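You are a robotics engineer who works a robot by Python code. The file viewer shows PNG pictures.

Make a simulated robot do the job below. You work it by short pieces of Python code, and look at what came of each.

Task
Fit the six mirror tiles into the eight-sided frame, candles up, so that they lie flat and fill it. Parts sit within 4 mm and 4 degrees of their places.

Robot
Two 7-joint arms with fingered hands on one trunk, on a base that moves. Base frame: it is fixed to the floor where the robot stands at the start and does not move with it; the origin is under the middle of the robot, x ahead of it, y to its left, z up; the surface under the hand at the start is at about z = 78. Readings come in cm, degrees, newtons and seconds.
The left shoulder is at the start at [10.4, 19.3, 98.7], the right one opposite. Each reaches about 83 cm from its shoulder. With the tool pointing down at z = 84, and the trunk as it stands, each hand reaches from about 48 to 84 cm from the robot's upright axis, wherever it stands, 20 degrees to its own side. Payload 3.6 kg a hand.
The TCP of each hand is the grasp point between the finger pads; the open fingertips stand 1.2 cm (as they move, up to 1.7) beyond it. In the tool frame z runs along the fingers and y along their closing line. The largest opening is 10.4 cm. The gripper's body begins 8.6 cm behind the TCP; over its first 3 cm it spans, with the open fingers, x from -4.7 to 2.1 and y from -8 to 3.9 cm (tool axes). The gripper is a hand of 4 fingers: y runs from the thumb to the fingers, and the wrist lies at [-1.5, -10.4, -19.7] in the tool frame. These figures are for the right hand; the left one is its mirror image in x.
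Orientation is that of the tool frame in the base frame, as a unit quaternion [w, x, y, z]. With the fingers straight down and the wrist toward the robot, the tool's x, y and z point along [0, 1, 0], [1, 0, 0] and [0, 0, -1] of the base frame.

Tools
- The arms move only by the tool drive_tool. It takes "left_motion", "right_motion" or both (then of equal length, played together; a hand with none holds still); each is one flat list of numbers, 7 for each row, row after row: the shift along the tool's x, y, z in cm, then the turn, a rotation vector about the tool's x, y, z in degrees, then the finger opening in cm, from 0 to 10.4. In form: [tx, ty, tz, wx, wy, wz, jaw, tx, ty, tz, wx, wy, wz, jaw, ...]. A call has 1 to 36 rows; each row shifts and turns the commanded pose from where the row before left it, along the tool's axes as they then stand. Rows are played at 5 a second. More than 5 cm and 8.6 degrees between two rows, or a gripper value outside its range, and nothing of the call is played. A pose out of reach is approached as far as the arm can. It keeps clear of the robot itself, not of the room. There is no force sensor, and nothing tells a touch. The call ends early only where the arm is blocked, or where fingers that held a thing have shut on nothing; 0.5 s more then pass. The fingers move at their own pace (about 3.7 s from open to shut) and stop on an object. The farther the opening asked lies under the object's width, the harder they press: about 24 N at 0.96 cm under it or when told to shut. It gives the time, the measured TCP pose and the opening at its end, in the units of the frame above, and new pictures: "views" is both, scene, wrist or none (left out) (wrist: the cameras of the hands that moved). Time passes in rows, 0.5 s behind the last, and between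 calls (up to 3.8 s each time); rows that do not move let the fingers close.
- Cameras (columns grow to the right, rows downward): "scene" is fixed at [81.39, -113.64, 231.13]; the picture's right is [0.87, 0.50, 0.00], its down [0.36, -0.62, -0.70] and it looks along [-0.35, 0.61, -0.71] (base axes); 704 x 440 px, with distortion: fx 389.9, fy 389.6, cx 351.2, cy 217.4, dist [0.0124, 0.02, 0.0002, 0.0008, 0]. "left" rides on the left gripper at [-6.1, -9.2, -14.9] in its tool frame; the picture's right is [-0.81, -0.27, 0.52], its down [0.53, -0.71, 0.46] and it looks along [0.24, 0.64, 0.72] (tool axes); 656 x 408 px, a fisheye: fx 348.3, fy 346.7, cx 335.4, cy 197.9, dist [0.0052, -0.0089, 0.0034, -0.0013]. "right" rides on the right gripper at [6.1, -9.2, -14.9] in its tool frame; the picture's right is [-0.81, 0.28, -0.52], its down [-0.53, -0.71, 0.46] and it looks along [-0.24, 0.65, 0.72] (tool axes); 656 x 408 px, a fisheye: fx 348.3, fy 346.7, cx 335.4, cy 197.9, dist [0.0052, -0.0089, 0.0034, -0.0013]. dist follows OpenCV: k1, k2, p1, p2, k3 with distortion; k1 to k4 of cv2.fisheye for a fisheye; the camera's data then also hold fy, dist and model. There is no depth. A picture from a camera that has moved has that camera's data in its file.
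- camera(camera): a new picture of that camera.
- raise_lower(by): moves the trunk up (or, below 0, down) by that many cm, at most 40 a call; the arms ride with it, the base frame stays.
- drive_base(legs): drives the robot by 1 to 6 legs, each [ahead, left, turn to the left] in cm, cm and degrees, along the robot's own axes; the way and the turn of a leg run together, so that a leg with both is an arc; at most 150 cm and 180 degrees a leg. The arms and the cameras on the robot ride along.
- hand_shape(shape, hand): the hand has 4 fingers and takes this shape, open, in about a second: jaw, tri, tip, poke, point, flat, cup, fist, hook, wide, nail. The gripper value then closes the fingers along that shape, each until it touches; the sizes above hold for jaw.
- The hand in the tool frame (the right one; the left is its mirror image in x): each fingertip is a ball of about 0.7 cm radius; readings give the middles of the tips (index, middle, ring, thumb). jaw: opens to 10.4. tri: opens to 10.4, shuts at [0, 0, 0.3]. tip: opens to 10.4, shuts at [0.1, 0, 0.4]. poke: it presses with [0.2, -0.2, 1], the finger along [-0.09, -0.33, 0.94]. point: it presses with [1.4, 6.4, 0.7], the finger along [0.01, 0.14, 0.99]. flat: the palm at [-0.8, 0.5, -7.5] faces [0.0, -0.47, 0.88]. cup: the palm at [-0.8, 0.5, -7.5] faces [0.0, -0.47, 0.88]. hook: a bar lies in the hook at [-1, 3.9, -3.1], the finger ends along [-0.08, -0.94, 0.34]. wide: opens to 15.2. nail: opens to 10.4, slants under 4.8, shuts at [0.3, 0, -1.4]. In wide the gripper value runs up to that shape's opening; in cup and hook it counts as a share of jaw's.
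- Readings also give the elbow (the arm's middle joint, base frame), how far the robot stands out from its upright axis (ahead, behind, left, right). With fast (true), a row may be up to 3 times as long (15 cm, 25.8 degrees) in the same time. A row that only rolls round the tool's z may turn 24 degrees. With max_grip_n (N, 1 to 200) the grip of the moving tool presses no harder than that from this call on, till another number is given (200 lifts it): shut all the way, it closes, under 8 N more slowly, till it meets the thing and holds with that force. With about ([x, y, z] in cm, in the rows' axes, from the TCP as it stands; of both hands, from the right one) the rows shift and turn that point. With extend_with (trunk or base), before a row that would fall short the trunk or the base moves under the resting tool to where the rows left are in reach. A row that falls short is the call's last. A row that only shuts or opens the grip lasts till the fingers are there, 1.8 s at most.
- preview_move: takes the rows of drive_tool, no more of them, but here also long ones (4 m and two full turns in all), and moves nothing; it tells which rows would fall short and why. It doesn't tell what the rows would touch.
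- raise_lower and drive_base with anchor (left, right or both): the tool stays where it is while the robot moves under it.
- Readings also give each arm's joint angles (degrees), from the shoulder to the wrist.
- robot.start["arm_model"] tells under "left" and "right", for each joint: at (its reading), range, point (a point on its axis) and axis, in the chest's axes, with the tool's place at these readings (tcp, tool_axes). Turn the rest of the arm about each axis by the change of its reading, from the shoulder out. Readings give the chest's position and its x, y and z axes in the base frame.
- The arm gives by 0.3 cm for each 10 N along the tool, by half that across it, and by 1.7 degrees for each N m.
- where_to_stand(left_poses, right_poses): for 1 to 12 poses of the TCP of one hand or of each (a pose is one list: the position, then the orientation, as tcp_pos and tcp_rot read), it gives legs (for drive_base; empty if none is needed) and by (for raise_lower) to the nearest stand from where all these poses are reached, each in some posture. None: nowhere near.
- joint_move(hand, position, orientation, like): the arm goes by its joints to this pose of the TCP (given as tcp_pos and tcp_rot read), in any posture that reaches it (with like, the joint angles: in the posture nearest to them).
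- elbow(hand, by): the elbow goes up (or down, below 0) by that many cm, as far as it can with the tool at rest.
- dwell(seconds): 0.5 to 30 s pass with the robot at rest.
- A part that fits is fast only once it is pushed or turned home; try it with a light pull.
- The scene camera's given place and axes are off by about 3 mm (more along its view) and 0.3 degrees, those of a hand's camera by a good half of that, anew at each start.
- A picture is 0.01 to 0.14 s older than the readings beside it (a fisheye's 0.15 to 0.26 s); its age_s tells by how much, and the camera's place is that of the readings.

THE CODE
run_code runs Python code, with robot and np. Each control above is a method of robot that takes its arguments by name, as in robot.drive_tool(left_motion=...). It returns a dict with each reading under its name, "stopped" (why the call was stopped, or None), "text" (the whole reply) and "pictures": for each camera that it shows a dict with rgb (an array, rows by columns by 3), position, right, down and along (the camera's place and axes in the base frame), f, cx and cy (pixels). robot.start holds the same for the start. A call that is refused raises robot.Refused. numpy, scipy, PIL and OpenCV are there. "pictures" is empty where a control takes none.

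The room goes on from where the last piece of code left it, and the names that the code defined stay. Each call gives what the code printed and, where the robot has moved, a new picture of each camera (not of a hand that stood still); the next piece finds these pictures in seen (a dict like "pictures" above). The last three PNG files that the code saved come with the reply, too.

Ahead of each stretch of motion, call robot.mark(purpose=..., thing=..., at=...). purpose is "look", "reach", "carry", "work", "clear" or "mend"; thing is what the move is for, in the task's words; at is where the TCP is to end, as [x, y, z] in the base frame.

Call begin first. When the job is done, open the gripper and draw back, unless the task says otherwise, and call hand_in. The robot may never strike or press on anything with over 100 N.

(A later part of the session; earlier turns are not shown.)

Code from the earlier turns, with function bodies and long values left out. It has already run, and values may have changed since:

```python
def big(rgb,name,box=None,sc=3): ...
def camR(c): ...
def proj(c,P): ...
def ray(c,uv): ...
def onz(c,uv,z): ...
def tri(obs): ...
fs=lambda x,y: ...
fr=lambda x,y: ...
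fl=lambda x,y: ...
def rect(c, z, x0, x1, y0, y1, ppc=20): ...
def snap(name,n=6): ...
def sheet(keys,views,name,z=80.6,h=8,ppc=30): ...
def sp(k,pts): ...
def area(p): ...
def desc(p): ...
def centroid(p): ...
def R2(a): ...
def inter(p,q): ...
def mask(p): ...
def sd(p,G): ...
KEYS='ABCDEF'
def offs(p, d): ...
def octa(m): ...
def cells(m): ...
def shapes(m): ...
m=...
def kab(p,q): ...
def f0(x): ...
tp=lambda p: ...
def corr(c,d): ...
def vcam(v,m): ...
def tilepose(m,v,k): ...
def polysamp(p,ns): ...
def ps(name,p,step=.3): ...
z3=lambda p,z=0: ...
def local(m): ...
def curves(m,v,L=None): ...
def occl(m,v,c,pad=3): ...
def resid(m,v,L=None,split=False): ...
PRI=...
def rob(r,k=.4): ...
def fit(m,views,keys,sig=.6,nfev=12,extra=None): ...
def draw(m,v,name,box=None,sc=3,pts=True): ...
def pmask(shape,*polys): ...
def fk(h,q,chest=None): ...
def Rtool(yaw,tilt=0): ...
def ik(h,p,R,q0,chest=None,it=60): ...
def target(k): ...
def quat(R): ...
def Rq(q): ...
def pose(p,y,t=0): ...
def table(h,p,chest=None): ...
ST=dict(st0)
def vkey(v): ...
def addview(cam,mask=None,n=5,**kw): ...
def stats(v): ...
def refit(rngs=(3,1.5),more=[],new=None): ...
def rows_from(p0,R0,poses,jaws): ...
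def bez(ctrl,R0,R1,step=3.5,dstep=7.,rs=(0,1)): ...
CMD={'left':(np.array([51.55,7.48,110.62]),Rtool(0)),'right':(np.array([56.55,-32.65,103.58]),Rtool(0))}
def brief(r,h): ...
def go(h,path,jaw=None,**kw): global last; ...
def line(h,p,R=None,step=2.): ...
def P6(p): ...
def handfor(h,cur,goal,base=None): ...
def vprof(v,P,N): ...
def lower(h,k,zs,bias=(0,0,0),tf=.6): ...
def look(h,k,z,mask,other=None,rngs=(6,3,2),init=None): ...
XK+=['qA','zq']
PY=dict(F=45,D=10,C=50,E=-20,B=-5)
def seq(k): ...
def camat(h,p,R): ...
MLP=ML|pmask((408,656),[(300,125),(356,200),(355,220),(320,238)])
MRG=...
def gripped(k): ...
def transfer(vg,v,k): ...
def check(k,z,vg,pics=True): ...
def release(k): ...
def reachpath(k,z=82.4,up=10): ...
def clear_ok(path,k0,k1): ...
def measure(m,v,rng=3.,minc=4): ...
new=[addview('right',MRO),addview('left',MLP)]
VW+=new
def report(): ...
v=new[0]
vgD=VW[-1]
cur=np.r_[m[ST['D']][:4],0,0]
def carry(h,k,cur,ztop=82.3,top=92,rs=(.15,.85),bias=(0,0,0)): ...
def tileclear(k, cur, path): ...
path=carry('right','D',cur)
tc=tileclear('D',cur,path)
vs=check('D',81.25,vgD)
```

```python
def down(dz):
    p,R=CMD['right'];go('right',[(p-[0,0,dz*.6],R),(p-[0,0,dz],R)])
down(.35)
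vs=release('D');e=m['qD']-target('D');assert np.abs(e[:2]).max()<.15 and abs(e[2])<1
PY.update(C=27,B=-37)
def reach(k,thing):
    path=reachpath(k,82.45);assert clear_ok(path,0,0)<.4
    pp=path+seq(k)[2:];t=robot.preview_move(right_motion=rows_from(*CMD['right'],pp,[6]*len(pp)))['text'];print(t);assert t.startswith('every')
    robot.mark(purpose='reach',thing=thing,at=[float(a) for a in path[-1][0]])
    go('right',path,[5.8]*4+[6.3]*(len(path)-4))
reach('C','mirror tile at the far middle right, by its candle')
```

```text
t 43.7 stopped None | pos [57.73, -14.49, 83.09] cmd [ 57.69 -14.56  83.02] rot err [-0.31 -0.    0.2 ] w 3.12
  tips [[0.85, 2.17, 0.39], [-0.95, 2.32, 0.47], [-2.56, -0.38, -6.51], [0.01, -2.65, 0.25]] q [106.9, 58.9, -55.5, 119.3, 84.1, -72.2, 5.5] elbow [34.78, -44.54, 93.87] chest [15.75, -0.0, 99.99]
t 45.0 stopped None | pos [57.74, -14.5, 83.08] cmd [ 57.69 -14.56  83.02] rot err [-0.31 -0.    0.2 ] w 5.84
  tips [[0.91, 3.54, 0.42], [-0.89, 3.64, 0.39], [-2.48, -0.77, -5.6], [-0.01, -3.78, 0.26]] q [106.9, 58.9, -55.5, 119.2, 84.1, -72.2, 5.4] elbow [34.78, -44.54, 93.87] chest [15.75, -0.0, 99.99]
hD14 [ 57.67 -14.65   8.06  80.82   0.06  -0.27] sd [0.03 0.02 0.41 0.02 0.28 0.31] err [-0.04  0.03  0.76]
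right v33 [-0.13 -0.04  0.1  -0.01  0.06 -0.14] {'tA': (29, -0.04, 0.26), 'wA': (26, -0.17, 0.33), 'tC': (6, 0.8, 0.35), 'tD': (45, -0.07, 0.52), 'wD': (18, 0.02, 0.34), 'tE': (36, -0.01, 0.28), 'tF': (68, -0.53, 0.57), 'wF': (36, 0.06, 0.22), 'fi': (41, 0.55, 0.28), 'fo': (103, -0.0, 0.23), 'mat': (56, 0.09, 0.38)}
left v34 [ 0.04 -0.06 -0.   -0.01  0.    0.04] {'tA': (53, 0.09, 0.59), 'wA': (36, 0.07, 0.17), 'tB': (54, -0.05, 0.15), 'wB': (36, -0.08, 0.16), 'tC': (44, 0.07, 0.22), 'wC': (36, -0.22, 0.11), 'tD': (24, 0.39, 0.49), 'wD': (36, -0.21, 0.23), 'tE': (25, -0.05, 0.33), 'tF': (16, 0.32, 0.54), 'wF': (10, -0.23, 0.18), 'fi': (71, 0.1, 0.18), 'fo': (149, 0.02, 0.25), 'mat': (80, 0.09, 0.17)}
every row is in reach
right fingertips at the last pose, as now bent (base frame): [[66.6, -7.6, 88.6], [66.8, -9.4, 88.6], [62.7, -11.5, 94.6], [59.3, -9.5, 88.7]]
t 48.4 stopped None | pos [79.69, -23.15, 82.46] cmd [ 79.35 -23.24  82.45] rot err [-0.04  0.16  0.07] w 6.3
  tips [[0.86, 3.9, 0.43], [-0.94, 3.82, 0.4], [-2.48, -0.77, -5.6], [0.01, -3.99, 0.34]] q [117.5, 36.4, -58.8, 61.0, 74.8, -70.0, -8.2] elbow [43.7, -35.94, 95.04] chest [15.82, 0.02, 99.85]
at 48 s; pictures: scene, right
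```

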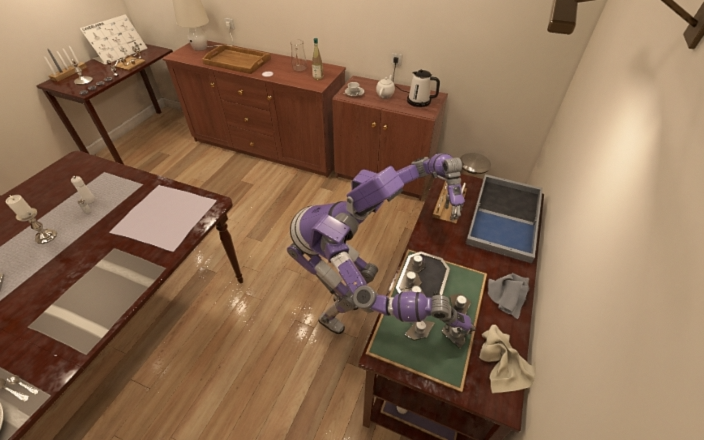

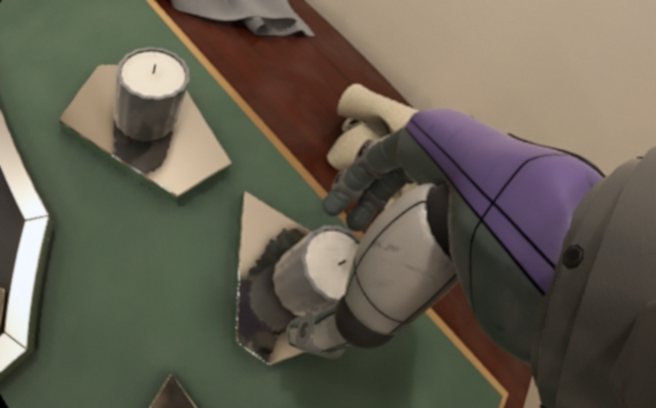

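```python
go('right',[CMD['right']],2.5)
v=addview('left',MLP)
for rng in(4,2): measure(m,v,rng);fit(m,[v],[v['key']])
VW.append(v)
cur=gripped('C');vgC=VW[-1]
sdv=refit((2,),XK,VW[-3:]);report();cur=np.r_[m[ST['C']][:4],0,0]
draw(m,v,'b.png',(380,0,600,220),4)
path=carry('right','C',cur,top=90.5);tc=tileclear('C',cur,path);print(tc,len(path));assert min(tc.values())>1
robot.mark(purpose='carry',thing='mirror tile into the far-right corner of the frame',at=[float(a) for a in path[-1][0]-[0,0,1.5]])
go('right',path+[path[-1]]*2);
```

```text
t 49.9 stopped None | pos [79.68, -23.15, 82.47] cmd [ 79.35 -23.24  82.45] rot err [-0.04  0.16  0.07] w 3.22
  tips [[0.85, 2.24, 0.36], [-0.9, 2.29, 0.41], [-2.48, -0.68, -6.17], [-0.01, -2.7, 0.35]] q [117.5, 36.5, -58.7, 61.1, 74.7, -70.0, -8.2] elbow [43.7, -35.94, 95.04] chest [15.81, 0.03, 99.85]
hC15 [ 79.41 -23.26  26.41  80.33  -0.34   0.64] sd [0.03 0.02 0.31 0.04 0.26 0.3 ] err [ 16.32 -14.24  19.11]
right v36 [ 0.    0.1  -0.01 -0.06  0.04  0.04] {'tB': (70, -0.12, 0.42), 'wB': (36, -0.06, 0.3), 'tC': (59, 0.0, 0.31), 'wC': (16, -0.11, 0.33), 'tE': (12, 0.34, 0.3), 'fi': (1, 0.12, 0.0), 'fo': (9, -0.35, 0.19), 'mat': (35, -0.13, 0.15)}
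moved by grip [ 0.06 -0.02 -0.73  0.08 -0.34  0.64]
gap [0.14] [0.01]
oct [13.55  8.86  4.05] [0.03 0.03 0.02]
bp [ 5.12  0.57  3.61  4.54  1.35 -3.4 ] [0.03 0.02 0.04 0.03 0.02 0.02]
ip [-0.42  6.55 -3.13  1.48  0.11 -3.1  -0.25 -5.33] [0.01 0.02 0.01 0.02 0.02 0.02 0.02 0.02]
fr [57.22 -4.25  7.32] [0.06 0.06 0.06]
rim [0.03 1.31] [0.02 0.02]
zf [80.66] [0.11]
zt [80.25] [0.11]
zq [80.84] [0.11]
A qA [51.29  1.95  6.44] [-0.02  0.03 -0.88]
B pB [ 76.54  -9.   -82.58] 
C hC15 [ 79.44 -23.26  26.49  80.33  -0.33   0.63] 
D qD [ 57.69 -14.66   7.95] [-0.05  0.03  0.63]
E pE [ 66.04 -29.01 -92.71] 
F qF [52.46 -8.49  7.64] [-0.09  0.07  0.32]
{'A': 9.24, 'B': 4.05, 'D': 1.76, 'E': 6.14, 'F': 3.21} 13
t 53.0 stopped None | pos [62.93, -8.94, 84.43] cmd [63.04 -8.98 84.42] rot err [-0.26  0.23  0.2 ] w 3.2
  tips [[0.85, 2.24, 0.36], [-0.9, 2.29, 0.41], [-2.44, -0.44, -6.57], [-0.12, -2.74, 0.25]] q [117.4, 39.9, -65.7, 116.3, 56.2, -92.1, 60.0] elbow [42.81, -37.38, 94.65] chest [15.8, 0.03, 99.89]
at 53 s; pictures: scene, right, g.png, b.png
```

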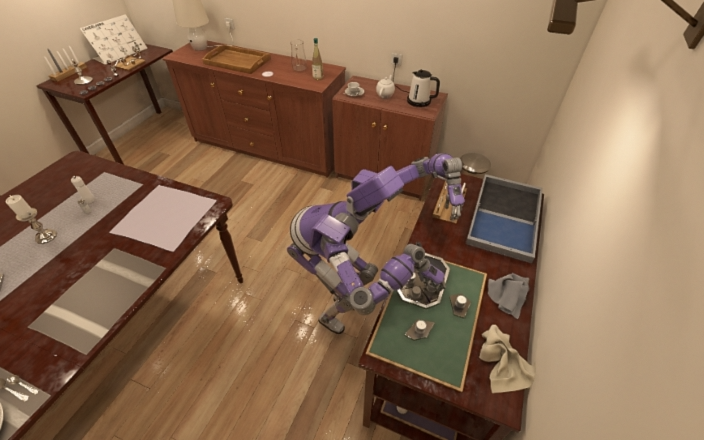

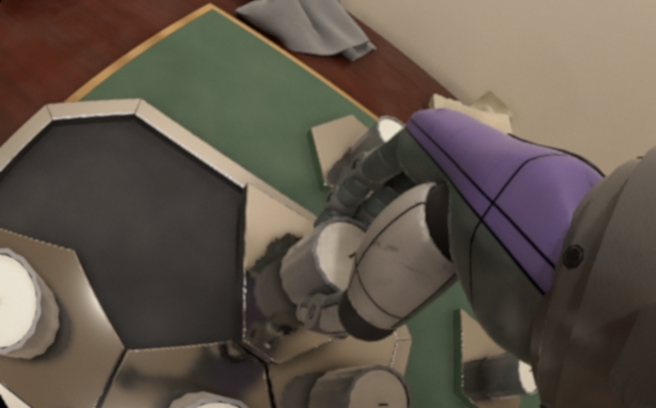

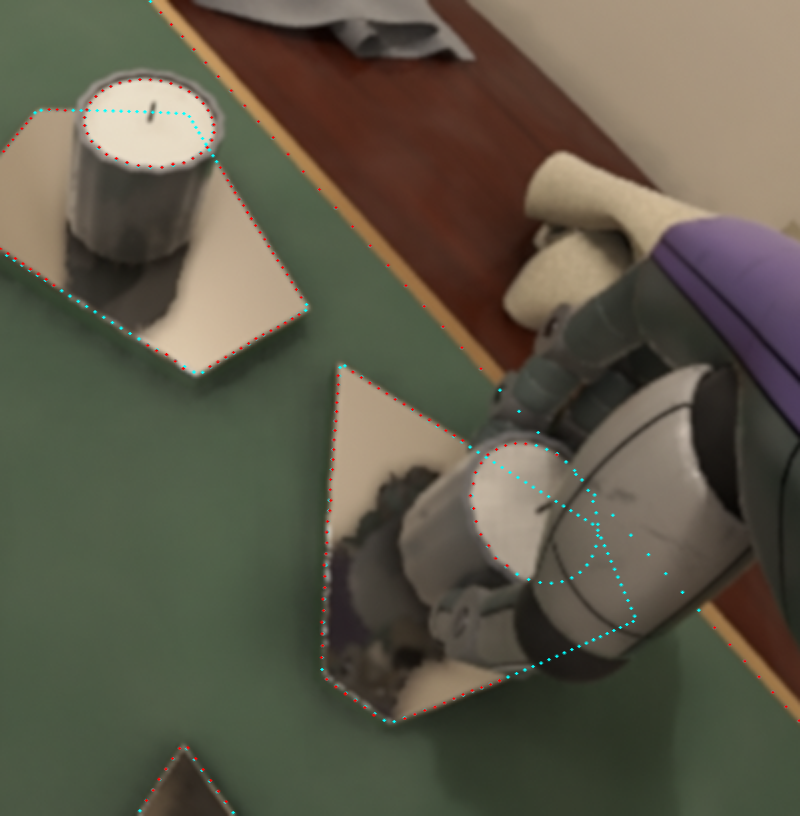

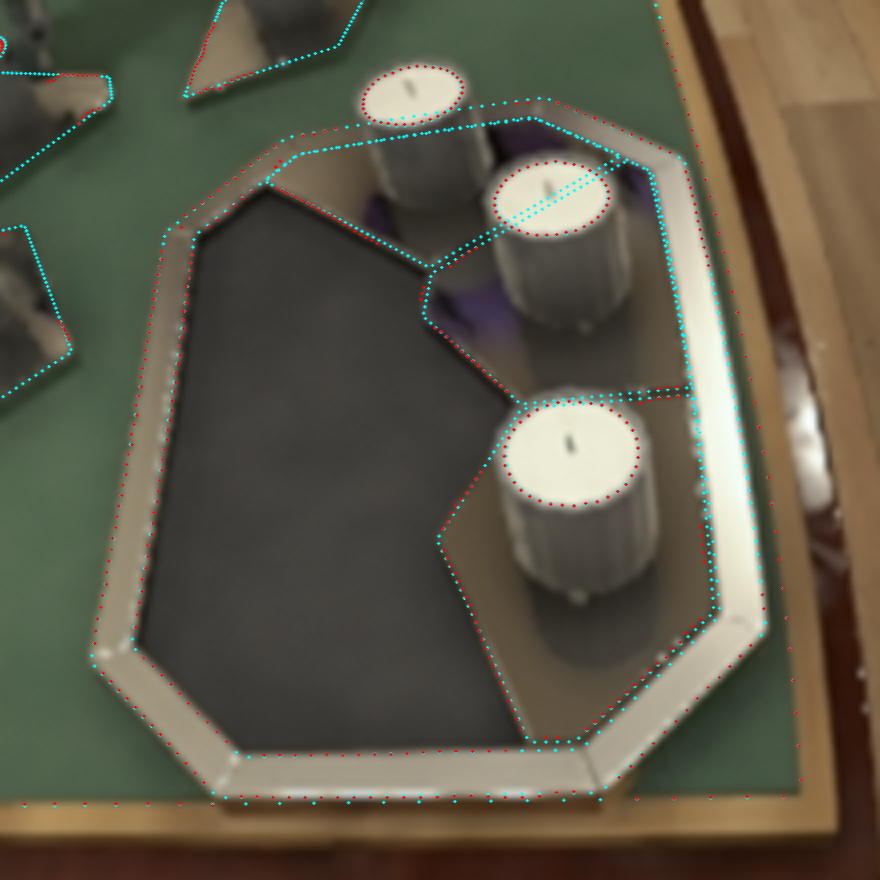

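```python
def gaps(k,p):
    sh=shapes(m)[0];P=sh[k]@R2(p[2]).T+p[:2];FI=offs(octa(m),-m['rim'][0])@R2(m['fr'][2]).T+m['fr'][:2];o={'rim':round(float(-sd(FI,P).max()),2)}
    for j in KEYS:
        if j!=k and ST[j][0]=='q':
            Q=sh[j]@R2(m[ST[j]][2]).T+m[ST[j]][:2]
            def sep(P,Q):
                e=np.roll(P,-1,0)-P;n=np.c_[-e[:,1],e[:,0]];n/=np.linalg.norm(n,axis=1)[:,None];return ((Q[:,None]-P[None])*n[None]).sum(-1).min(0).max()
            g=max(sep(P,Q),sep(Q,P))
            if g<1:o[j]=round(float(g),2)
    return o
def check(k,z,vg,pics=True):
    vs=look('right',k,z,MRG,MLP,rngs=(7,4,2.5,1.5));tr=transfer(vg,vs[0],k);print('rigid',tr,'err',tr[:3]-target(k))
    if pics: draw(m,vs[0],'a.png',(0,20,490,408),3);draw(m,vs[1],'b.png',(380,0,600,220),4)
    m[ST[k]]=(m[ST[k]]+tr)/2;print('gaps',gaps(k,m[ST[k]]))
    return vs
vs=check('C',82.3,vgC,False)
VW.append(vs[0]);XK.append(ST['C']);sdv=refit((2,),XK,[vs[0]]);report()
vs=check('C',82.3,vgC);print('at target',gaps('C',target('C')))
```

```text
hC16 [62.83 -9.01  8.93 82.24  0.49  1.3 ] sd [0.02 0.02 0.32 0.02 0.27 0.25] err [-0.29  0.02  1.61]
right v37 [ 0.01  0.09 -0.05 -0.01 -0.03 -0.09] {'tA': (45, -0.07, 0.59), 'wA': (16, 0.11, 0.18), 'tB': (35, 0.0, 0.14), 'wB': (12, 0.08, 0.33), 'tC': (58, -0.03, 0.46), 'wC': (18, 0.06, 0.3), 'tD': (10, -0.31, 0.83), 'wD': (18, -0.19, 0.25), 'tE': (25, -0.01, 0.4), 'wE': (16, -0.14, 0.4), 'tF': (33, 0.07, 0.51), 'fi': (42, 0.2, 0.19), 'fo': (61, 0.02, 0.13), 'mat': (38, -0.04, 0.09)}
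left v38 [ 0.04 -0.03  0.01  0.02  0.    0.03] {'tA': (24, 0.31, 0.5), 'wA': (36, 0.06, 0.16), 'tB': (54, -0.06, 0.16), 'wB': (36, -0.09, 0.16), 'tC': (22, 0.09, 0.35), 'wC': (36, -0.16, 0.18), 'tD': (2, 1.01, 0.06), 'wD': (36, -0.26, 0.13), 'tE': (9, 0.25, 0.74), 'tF': (27, -0.43, 0.53), 'wF': (36, -0.05, 0.18), 'fi': (46, 0.06, 0.15), 'fo': (149, 0.06, 0.25), 'mat': (88, 0.06, 0.17)}
rigid [62.83 -8.99  7.34 82.33 -0.46  0.69] err [-0.29  0.04  0.02]
gaps {'rim': 0.36, 'D': 0.11, 'F': 0.07}
gap [0.14] [0.01]
oct [13.56  8.86  4.05] [0.03 0.02 0.01]
bp [ 5.12  0.56  3.61  4.54  1.35 -3.4 ] [0.03 0.02 0.04 0.03 0.02 0.02]
ip [-0.42  6.55 -3.13  1.47  0.1  -3.1  -0.25 -5.33] [0.01 0.02 0.01 0.02 0.02 0.02 0.02 0.02]
fr [57.25 -4.26  7.31] [0.06 0.06 0.06]
rim [0.02 1.3 ] [0.02 0.02]
zf [80.65] [0.11]
zt [80.25] [0.11]
zq [80.84] [0.11]
A qA [51.32  1.95  6.43] [-0.02  0.04 -0.88]
B pB [ 76.57  -9.02 -82.56] 
C hC16 [62.86 -9.03  8.92 82.24  0.28  1.17] 
D qD [ 57.7  -14.66   8.12] [-0.06  0.05  0.81]
E pE [ 66.06 -29.03 -92.72] 
F qF [52.49 -8.5   7.63] [-0.08  0.08  0.32]
hC17 [62.85 -9.02  8.94 82.23  0.46  1.26] sd [0.02 0.02 0.31 0.02 0.27 0.24] err [-0.29  0.02  1.64]
right v39 [ 0.    0.07 -0.04 -0.01 -0.02 -0.08] {'tA': (45, -0.12, 0.56), 'wA': (16, 0.1, 0.15), 'tB': (35, -0.03, 0.12), 'wB': (12, 0.05, 0.32), 'tC': (59, -0.02, 0.46), 'wC': (18, 0.05, 0.29), 'tD': (11, -0.49, 0.66), 'wD': (18, -0.09, 0.26), 'tE': (26, -0.07, 0.39), 'wE': (16, -0.1, 0.37), 'tF': (32, 0.03, 0.46), 'fi': (42, 0.18, 0.18), 'fo': (61, 0.03, 0.14), 'mat': (38, -0.05, 0.08)}
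left v40 [ 0.04 -0.03  0.01  0.02  0.    0.03] {'tA': (24, 0.22, 0.51), 'wA': (36, 0.08, 0.16), 'tB': (54, -0.05, 0.16), 'wB': (36, -0.09, 0.16), 'tC': (22, 0.08, 0.35), 'wC': (36, -0.17, 0.18), 'tD': (1, 0.91, 0.0), 'wD': (36, -0.24, 0.14), 'tE': (8, 0.2, 0.66), 'tF': (28, -0.45, 0.54), 'wF': (36, -0.05, 0.18), 'fi': (46, 0.06, 0.15), 'fo': (150, 0.05, 0.26), 'mat': (88, 0.06, 0.16)}
rigid [62.85 -9.    7.39 82.33 -0.47  0.64] err [-0.29  0.04  0.08]
gaps {'rim': 0.36, 'D': 0.11, 'F': 0.06}
at target {'rim': 0.17, 'D': 0.2, 'F': 0.37}
at 53 s; pictures: a.png, b.png
```

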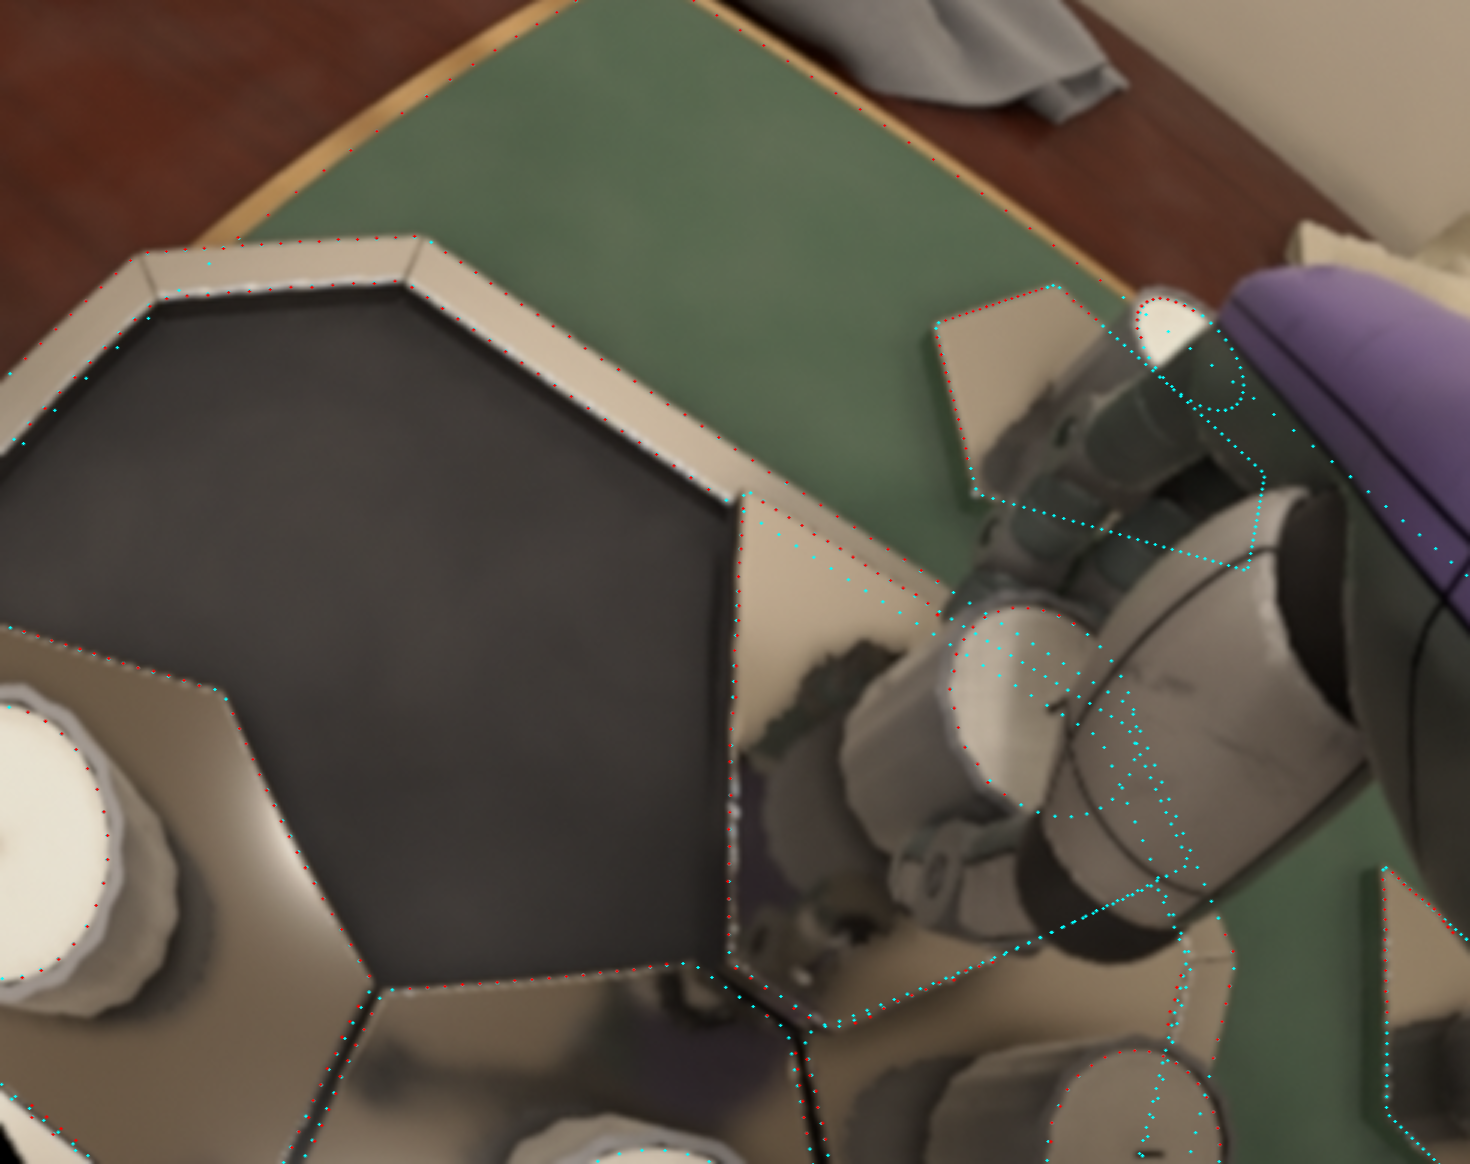

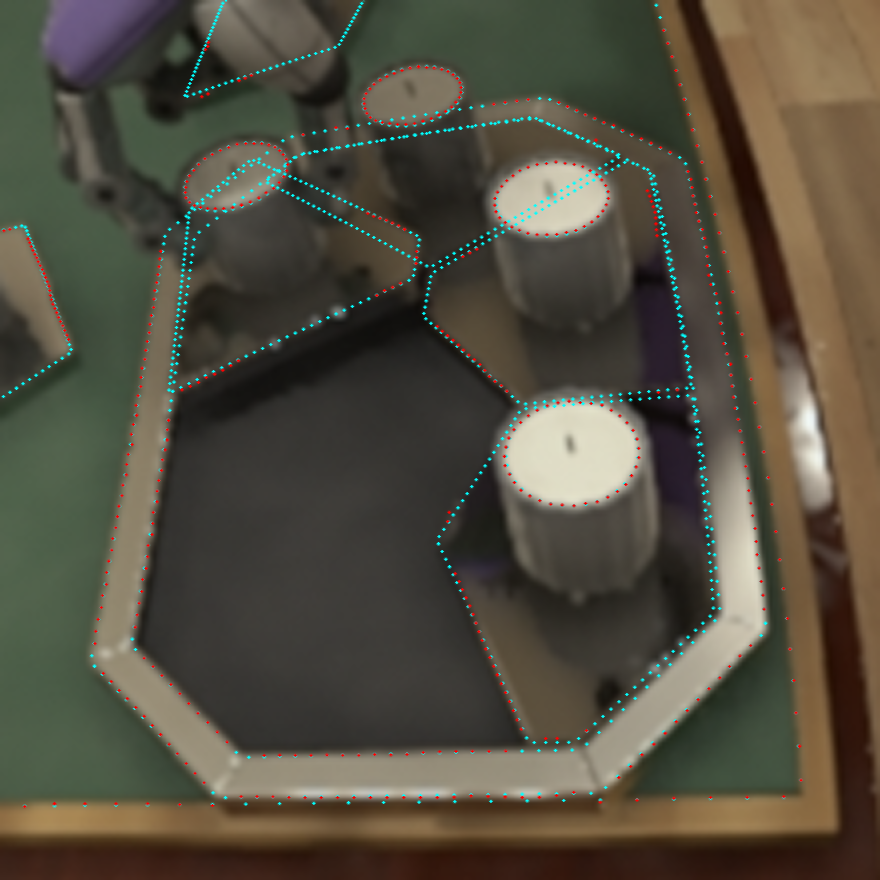

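```python
vgC=VW[-1];m[ST['C']]=m[vgC['st']['C']].copy()
lower('right','C',[82.1,82.0,82.0,82.0],bias=(-.02,.02,0),tf=.5)
vs=check('C',82.0,vgC,False)
```

```text
t 53.9 stopped None | pos [63.34, -8.87, 84.25] cmd [63.29 -8.96 84.18] rot err [-0.07  0.32 -0.06] w 3.2
  tips [[0.85, 2.24, 0.36], [-0.9, 2.29, 0.41], [-2.44, -0.44, -6.57], [-0.12, -2.74, 0.25]] q [117.1, 39.4, -66.1, 115.9, 54.6, -92.6, 61.6] elbow [42.82, -36.88, 94.66] chest [15.8, 0.03, 99.89]
hC18 [63.28 -9.06  6.96 81.95  0.23  0.72] sd [0.02 0.02 0.32 0.02 0.27 0.26] err [ 0.14 -0.03 -0.34]
right v41 [ 0.09  0.03  0.11 -0.03 -0.    0.02] {'tA': (36, -0.15, 0.36), 'wA': (13, 0.08, 0.16), 'tB': (35, 0.05, 0.12), 'wB': (14, -0.06, 0.34), 'tC': (60, 0.1, 0.44), 'wC': (18, 0.03, 0.27), 'tD': (22, -0.41, 0.39), 'wD': (16, -0.15, 0.2), 'tE': (22, -0.07, 0.34), 'wE': (13, -0.27, 0.38), 'tF': (33, 0.12, 0.4), 'fi': (39, 0.21, 0.14), 'fo': (60, 0.0, 0.14), 'mat': (39, -0.08, 0.07)}
left v42 [ 0.04 -0.03  0.01  0.02 -0.    0.04] {'tA': (22, 0.14, 0.47), 'wA': (36, 0.07, 0.15), 'tB': (54, -0.08, 0.13), 'wB': (36, -0.06, 0.17), 'tC': (24, 0.31, 0.54), 'wC': (36, -0.25, 0.21), 'wD': (36, -0.23, 0.14), 'tE': (4, 0.13, 0.85), 'tF': (33, -0.29, 0.63), 'wF': (36, -0.07, 0.19), 'fi': (45, 0.04, 0.14), 'fo': (146, 0.03, 0.29), 'mat': (88, 0.08, 0.16)}
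rigid [63.31 -9.06  7.1  81.92  0.36  0.59] err [ 0.16 -0.02 -0.21]
gaps {'rim': -0.01, 'D': 0.25, 'F': 0.51}
at 54 s; pictures: scene, right
```

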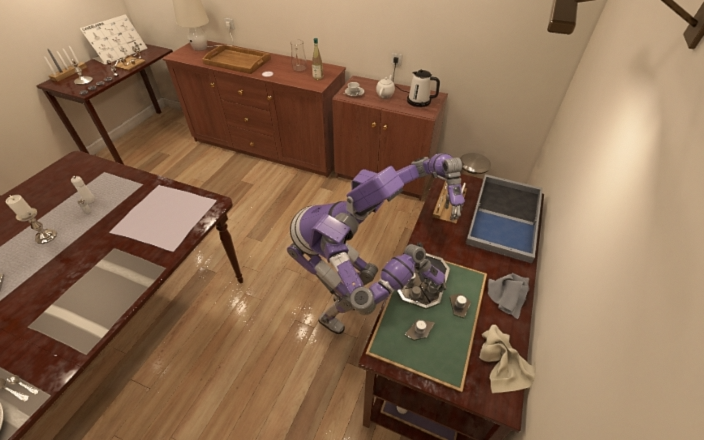

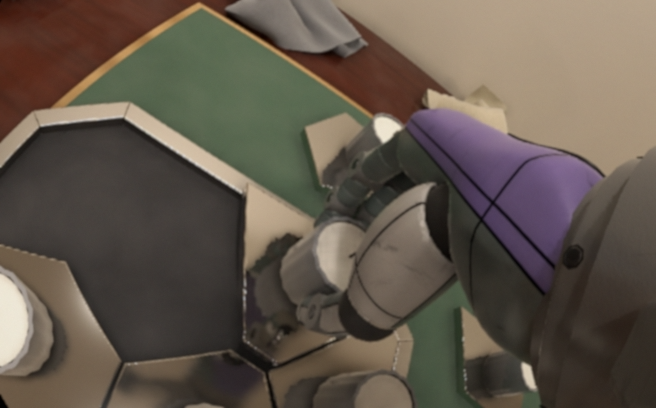

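```python
print(gaps('C',target('C')+[-.03,.09,0]))
lower('right','C',[81.9,81.7,81.45,81.2,81.2,81.2],bias=(-.03,.09,0),tf=0)
vs=check('C',81.2,vgC)
```

```text
{'rim': 0.18, 'D': 0.25, 'F': 0.33}
t 55.2 stopped None | pos [63.3, -8.91, 83.45] cmd [63.11 -8.85 83.44] rot err [-0.15  0.24 -0.33] w 3.2
  tips [[0.85, 2.24, 0.36], [-0.9, 2.29, 0.41], [-2.44, -0.44, -6.57], [-0.12, -2.74, 0.25]] q [116.2, 39.5, -66.5, 116.7, 53.7, -92.4, 62.3] elbow [42.92, -36.8, 93.98] chest [15.8, 0.03, 99.89]
hC19 [62.98 -8.93  6.75 81.3   0.21  0.55] sd [0.02 0.02 0.29 0.02 0.25 0.23] err [-0.16  0.11 -0.55]
right v43 [ 0.01  0.04 -0.05  0.02  0.01 -0.01] {'tA': (36, -0.1, 0.41), 'wA': (14, 0.1, 0.15), 'tB': (34, 0.05, 0.12), 'wB': (13, -0.17, 0.32), 'tC': (61, 0.02, 0.41), 'wC': (18, -0.02, 0.29), 'tD': (19, -0.54, 0.51), 'wD': (17, 0.03, 0.29), 'tE': (18, 0.27, 0.63), 'wE': (3, 1.06, 0.16), 'tF': (33, 0.1, 0.44), 'fi': (39, 0.19, 0.14), 'fo': (60, 0.03, 0.15), 'mat': (37, -0.02, 0.1)}
left v44 [ 0.04 -0.04  0.    0.02 -0.01  0.05] {'tA': (24, 0.14, 0.44), 'wA': (36, 0.06, 0.16), 'tB': (54, -0.05, 0.15), 'wB': (36, -0.08, 0.16), 'tC': (25, 0.54, 0.65), 'wC': (36, -0.2, 0.18), 'tD': (1, 0.88, 0.0), 'wD': (36, -0.22, 0.21), 'tE': (11, 0.74, 0.74), 'tF': (27, -0.29, 0.57), 'wF': (36, -0.08, 0.16), 'fi': (44, 0.03, 0.14), 'fo': (149, 0.01, 0.31), 'mat': (87, 0.05, 0.16)}
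rigid [63.01 -8.94  7.12 81.27  0.33  0.61] err [-0.14  0.1  -0.18]
gaps {'rim': 0.26, 'D': 0.16, 'F': 0.21}
at 55 s; pictures: scene, right, a.png, b.png
```

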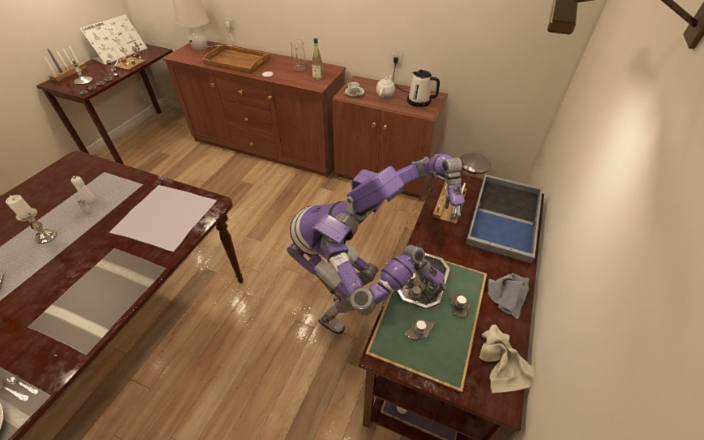

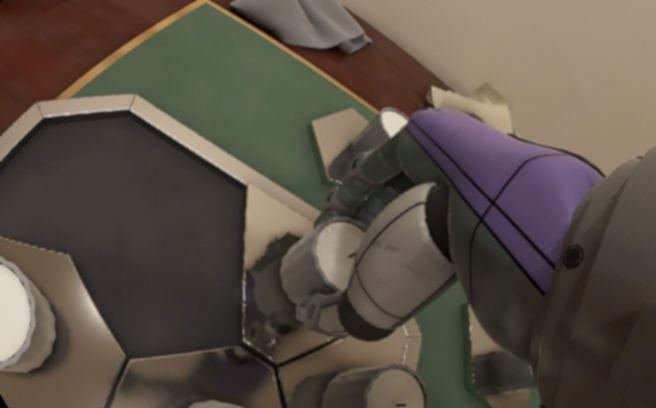

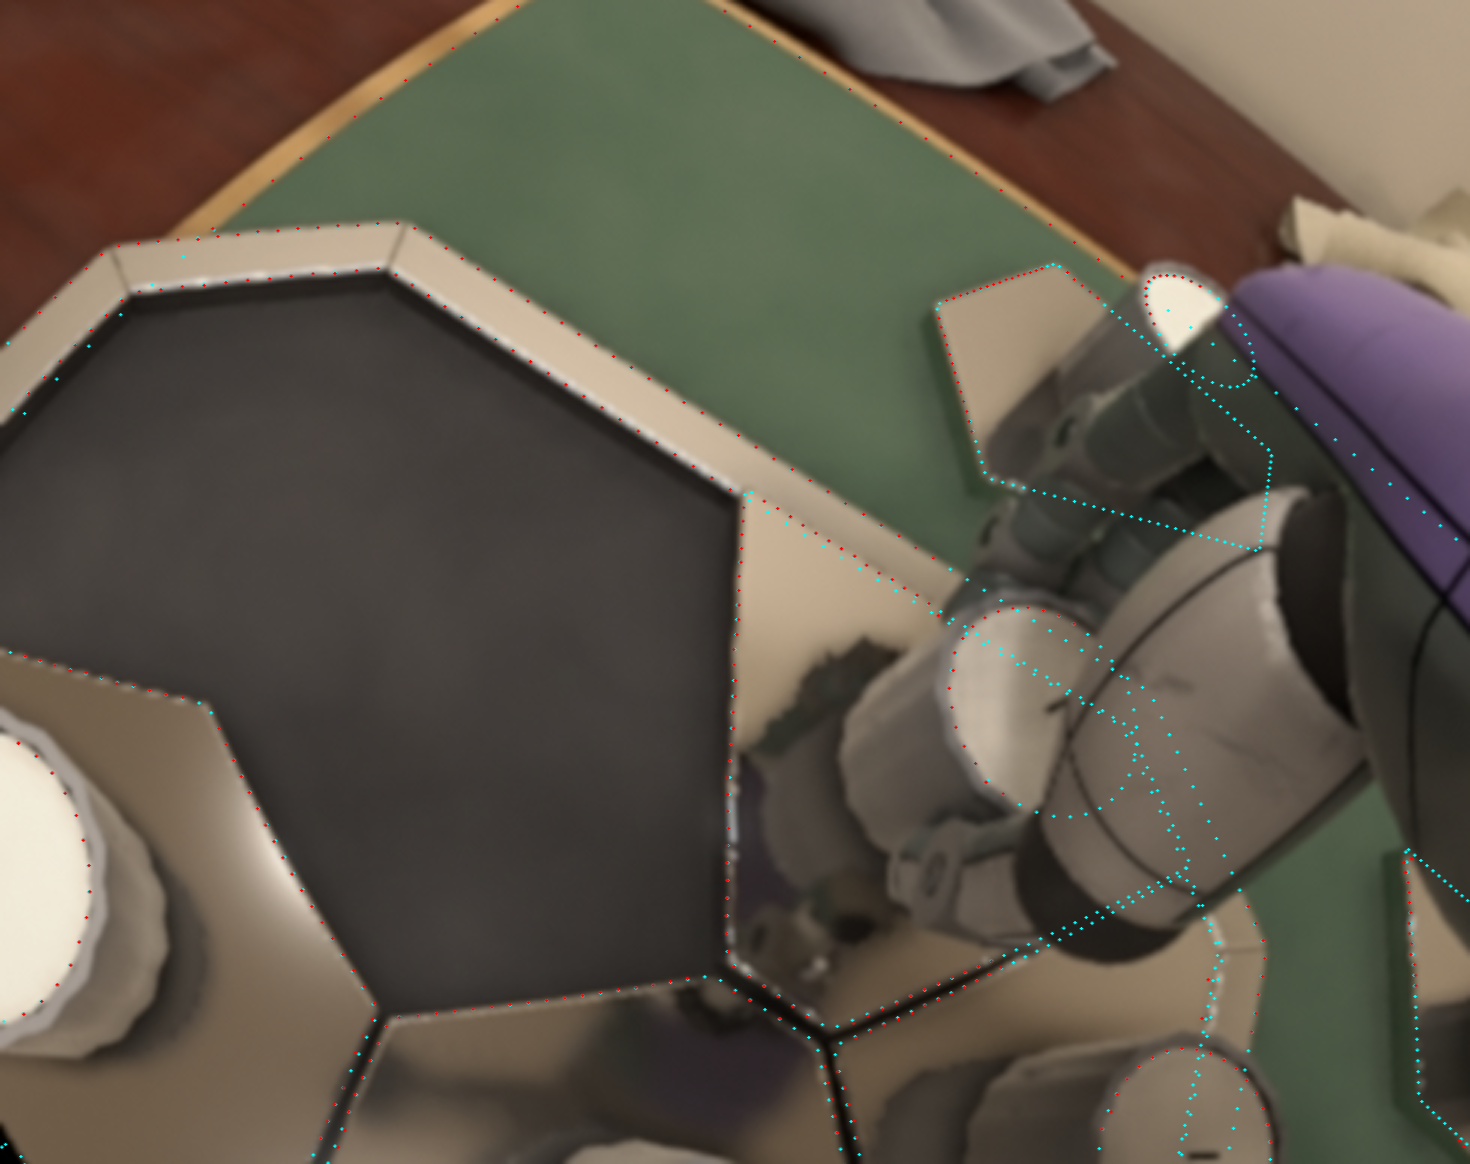

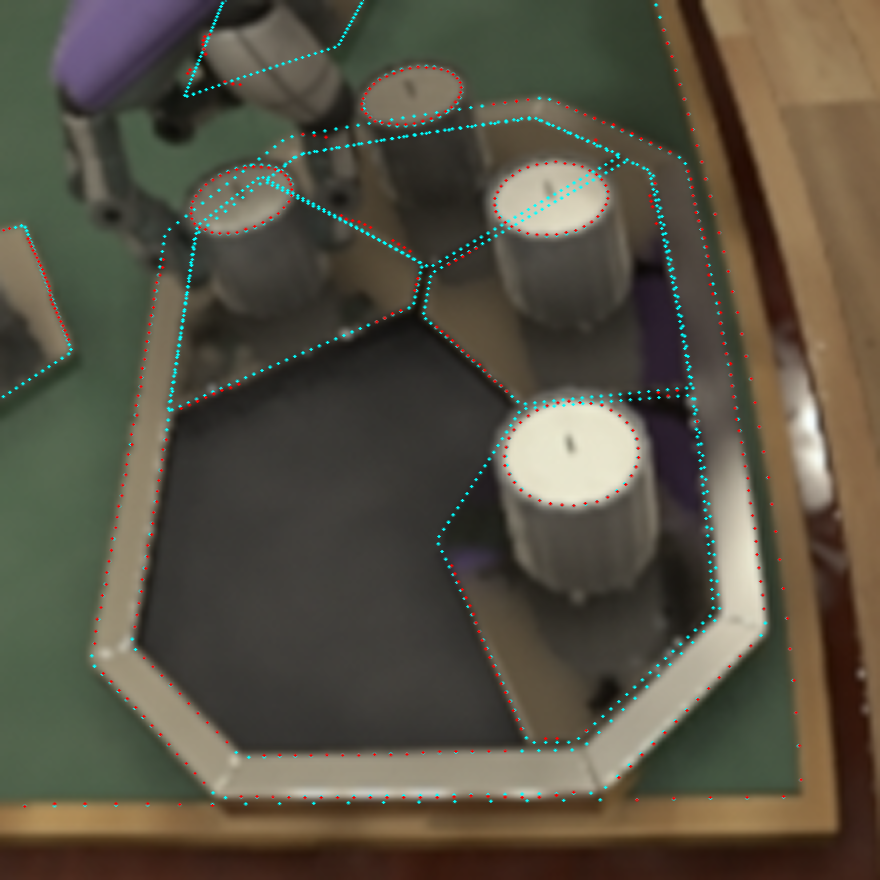

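```python
lower('right','C',[81.12,81.0,80.88,80.88,80.88],bias=(-.03,-.06,0),tf=0)
vs=check('C',80.85,vgC,False)
```

```text
t 56.3 stopped None | pos [63.33, -8.98, 83.22] cmd [63.23 -9.02 83.04] rot err [-0.08  0.32 -0.21] w 3.2
  tips [[0.85, 2.24, 0.36], [-0.9, 2.29, 0.41], [-2.44, -0.44, -6.57], [-0.12, -2.74, 0.25]] q [115.7, 39.9, -66.6, 116.4, 53.5, -91.4, 61.4] elbow [42.6, -37.04, 94.06] chest [15.8, 0.03, 99.89]
hC20 [63.18 -9.06  6.66 80.89  0.48  0.78] sd [0.03 0.02 0.35 0.03 0.31 0.32] err [ 0.03 -0.03 -0.65]
right v45 [ 0.05 -0.03  0.04 -0.   -0.   -0.06] {'tA': (36, -0.1, 0.46), 'wA': (10, 0.05, 0.18), 'tB': (34, 0.04, 0.15), 'wB': (13, 0.06, 0.33), 'tC': (60, -0.05, 0.34), 'wC': (18, 0.1, 0.27), 'tD': (20, -0.52, 0.35), 'wD': (16, -0.13, 0.21), 'tE': (14, 0.25, 0.32), 'tF': (36, 0.04, 0.43), 'fi': (39, 0.2, 0.13), 'fo': (59, 0.04, 0.12), 'mat': (36, -0.05, 0.12)}
left v46 [ 0.04 -0.03  0.    0.02 -0.01  0.04] {'tA': (27, -0.1, 0.44), 'wA': (36, 0.1, 0.16), 'tB': (54, -0.03, 0.14), 'wB': (36, -0.08, 0.16), 'tC': (27, -0.35, 0.52), 'wC': (36, -0.17, 0.14), 'tD': (4, 1.13, 0.32), 'wD': (36, -0.23, 0.19), 'tE': (10, 0.1, 0.89), 'tF': (27, -0.34, 0.59), 'wF': (36, -0.08, 0.18), 'fi': (43, 0.02, 0.14), 'fo': (148, 0.0, 0.31), 'mat': (88, 0.06, 0.19)}
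rigid [63.21 -9.09  7.6  80.89  0.36  0.6 ] err [ 0.06 -0.05  0.29]
gaps {'rim': 0.1, 'D': 0.18, 'F': 0.41}
at 56 s; pictures: scene, right
```

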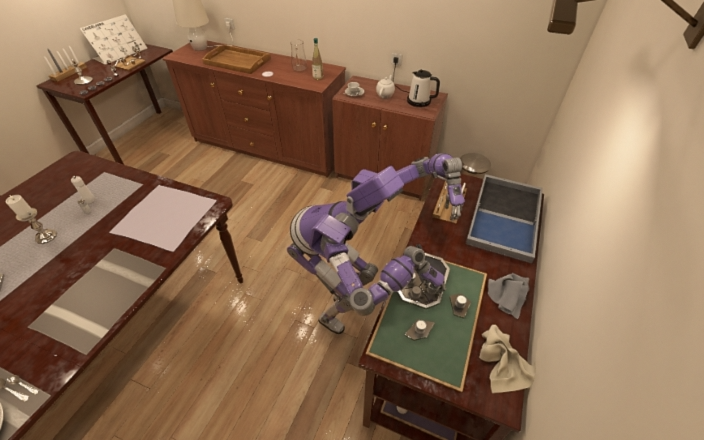

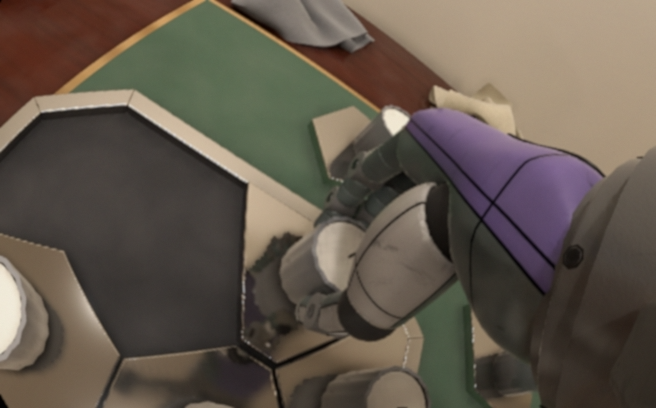

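```python
vs=release('C');e=m['qC']-target('C');print(e);assert np.abs(e[:2]).max()<.15 and abs(e[2])<1.2
reach('E','mirror tile in the middle of the mat, by its candle')
```

```text
t 57.8 stopped None | pos [63.33, -8.98, 83.22] cmd [63.23 -9.02 83.04] rot err [-0.15  0.24 -0.21] w 5.86
  tips [[0.93, 3.6, 0.4], [-0.85, 3.6, 0.46], [-2.47, -0.67, -5.68], [-0.05, -3.66, 0.28]] q [115.7, 39.9, -66.6, 116.4, 53.4, -91.4, 61.4] elbow [42.6, -37.04, 94.06] chest [15.8, 0.03, 99.89]
hC21 [63.22 -9.05  6.99 80.81  0.88  0.17] sd [0.03 0.02 0.38 0.03 0.4  0.42] err [ 0.07 -0.01 -0.31]
right v47 [ 0.05 -0.03  0.04  0.    0.01 -0.06] {'tA': (36, -0.1, 0.48), 'wA': (10, 0.05, 0.17), 'tB': (32, -0.01, 0.11), 'wB': (11, 0.09, 0.33), 'tC': (44, 0.09, 0.66), 'wC': (18, -0.03, 0.34), 'tD': (12, -0.59, 0.51), 'wD': (16, -0.13, 0.23), 'tE': (14, -0.04, 0.35), 'tF': (36, 0.02, 0.44), 'fi': (39, 0.21, 0.13), 'fo': (59, 0.06, 0.11), 'mat': (36, -0.05, 0.12)}
left v48 [ 0.04 -0.04  0.    0.01 -0.01  0.06] {'tA': (27, 0.16, 0.41), 'wA': (36, 0.09, 0.16), 'tB': (54, -0.04, 0.14), 'wB': (36, -0.09, 0.16), 'tC': (24, 0.22, 0.57), 'wC': (36, -0.14, 0.12), 'tD': (2, 1.07, 0.23), 'wD': (36, -0.27, 0.16), 'tE': (17, 0.48, 0.41), 'tF': (27, -0.3, 0.6), 'wF': (36, -0.09, 0.14), 'fi': (43, 0.05, 0.14), 'fo': (139, 0.03, 0.29), 'mat': (87, 0.06, 0.17)}
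[ 0.07 -0.01 -0.31]
every row is in reach
right fingertips at the last pose, as now bent (base frame): [[59.0, 9.4, 88.6], [60.6, 9.2, 88.6], [61.6, 4.6, 94.6], [58.6, 2.1, 88.7]]
t 61.1 stopped None | pos [66.27, -29.14, 82.54] cmd [ 66.06 -29.03  82.45] rot err [ 0.   0.  -0.2] w 6.37
  tips [[0.94, 3.84, 0.37], [-0.73, 3.85, 0.28], [-2.47, -0.67, -5.68], [-0.04, -3.93, 0.3]] q [112.5, 60.7, -62.9, 109.7, 53.2, -88.5, 62.8] elbow [34.61, -45.17, 95.14] chest [15.8, 0.03, 99.85]
at 61 s; pictures: scene, right
```

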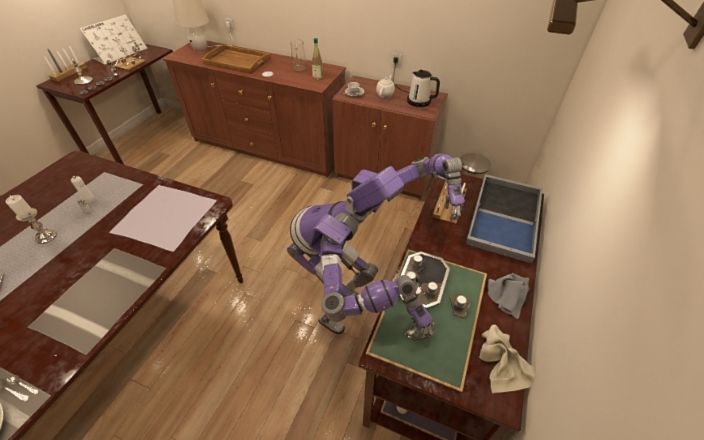

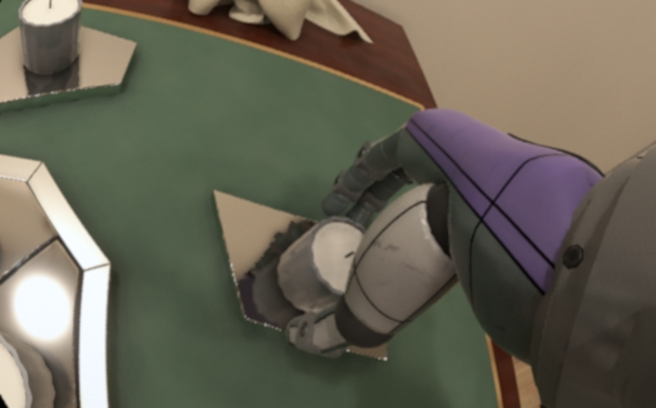

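```python
go('right',[CMD['right']],2.5)
v=addview('left',MLP)
for rng in(4,2): measure(m,v,rng);fit(m,[v],[v['key']])
VW.append(v)
cur=gripped('E');vgE=VW[-1]
sdv=refit((2,),XK,VW[-3:]);report();cur=np.r_[m[ST['E']][:4],0,0]
draw(m,v,'b.png',(380,0,600,220),4)
print(gaps('E',target('E')),gaps('B',target('B')),gaps('E',target('E')+[0,-.1,0]))
path=carry('right','E',cur,top=93,rs=(.1,.85));tc=tileclear('E',cur,path);print(tc,len(path));assert min(tc.values())>1
t=robot.preview_move(right_motion=rows_from(*CMD['right'],path,[2.5]*len(path)))['text'];print(t);assert t.startswith('every')
robot.mark(purpose='carry',thing='mirror tile into the far-left corner of the frame',at=[float(a) for a in path[-1][0]-[0,0,1.5]])
go('right',path+[path[-1]]*2);
```

```text
t 62.6 stopped None | pos [66.23, -29.11, 82.4] cmd [ 66.06 -29.03  82.45] rot err [ 0.   0.  -0.2] w 3.18
  tips [[0.84, 2.25, 0.44], [-0.88, 2.33, 0.42], [-2.54, -0.77, -6.14], [0.04, -2.71, 0.3]] q [112.5, 60.8, -62.9, 109.7, 53.2, -88.4, 62.8] elbow [34.61, -45.17, 95.14] chest [15.81, 0.03, 99.85]
hE22 [ 66.06 -28.94 -94.79  80.34  -0.14   0.87] sd [0.03 0.03 0.23 0.04 0.26 0.21] err [   6.85  -34.63 -102.09]
right v50 [-0.02 -0.06  0.15 -0.01 -0.06  0.02] {'tB': (42, -0.11, 0.15), 'wB': (19, -0.07, 0.31), 'tC': (21, -0.0, 0.84), 'tD': (32, -0.39, 0.91), 'wD': (6, -0.12, 0.22), 'tE': (68, 0.03, 0.5), 'wE': (16, 0.01, 0.38), 'fo': (11, -0.0, 0.13), 'mat': (40, -0.15, 0.12)}
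moved by grip [-0.01  0.09 -2.07  0.09 -0.14  0.87]
gap [0.14] [0.01]
oct [13.55  8.86  4.05] [0.03 0.02 0.01]
bp [ 5.11  0.56  3.62  4.54  1.34 -3.39] [0.02 0.02 0.03 0.03 0.02 0.02]
ip [-0.42  6.54 -3.13  1.46  0.1  -3.11 -0.25 -5.34] [0.01 0.02 0.01 0.01 0.01 0.02 0.02 0.02]
fr [57.24 -4.22  7.31] [0.05 0.05 0.06]
rim [0.03 1.31] [0.02 0.02]
zf [80.66] [0.11]
zt [80.25] [0.11]
zq [80.84] [0.11]
A qA [51.31  1.99  6.47] [-0.02  0.05 -0.83]
B pB [ 76.56  -8.98 -82.6 ] 
C qC [63.19 -9.04  6.82] [ 0.06 -0.05 -0.49]
D qD [ 57.69 -14.62   7.95] [-0.06  0.04  0.64]
E hE22 [ 66.04 -28.9  -94.7   80.34  -0.1    0.84] 
F qF [52.48 -8.46  7.64] [-0.09  0.08  0.34]
{'rim': 0.17, 'A': 0.2} {'rim': 0.17, 'A': 0.29, 'C': 0.32, 'F': 0.27} {'rim': 0.18, 'A': 0.15}
{'A': 2.01, 'B': 7.49, 'C': 8.66, 'D': 9.21, 'F': 8.34} 25
every row is in reach
right fingertips at the last pose, as now bent (base frame): [[58.8, 8.2, 84.0], [60.5, 8.0, 84.0], [61.7, 4.8, 90.6], [59.0, 3.2, 84.1]]
t 68.1 stopped None | pos [59.34, 5.75, 84.41] cmd [59.31  5.78 84.41] rot err [ 0.33 -0.14 -0.03] w 3.15
  tips [[0.77, 2.2, 0.44], [-0.88, 2.33, 0.42], [-2.52, -0.43, -6.45], [-0.07, -2.69, 0.22]] q [115.6, 22.0, -62.4, 95.5, 87.6, -76.9, -13.0] elbow [46.85, -28.35, 93.03] chest [15.83, -0.08, 99.94]
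at 68 s; pictures: scene, right, g.png, b.png
```

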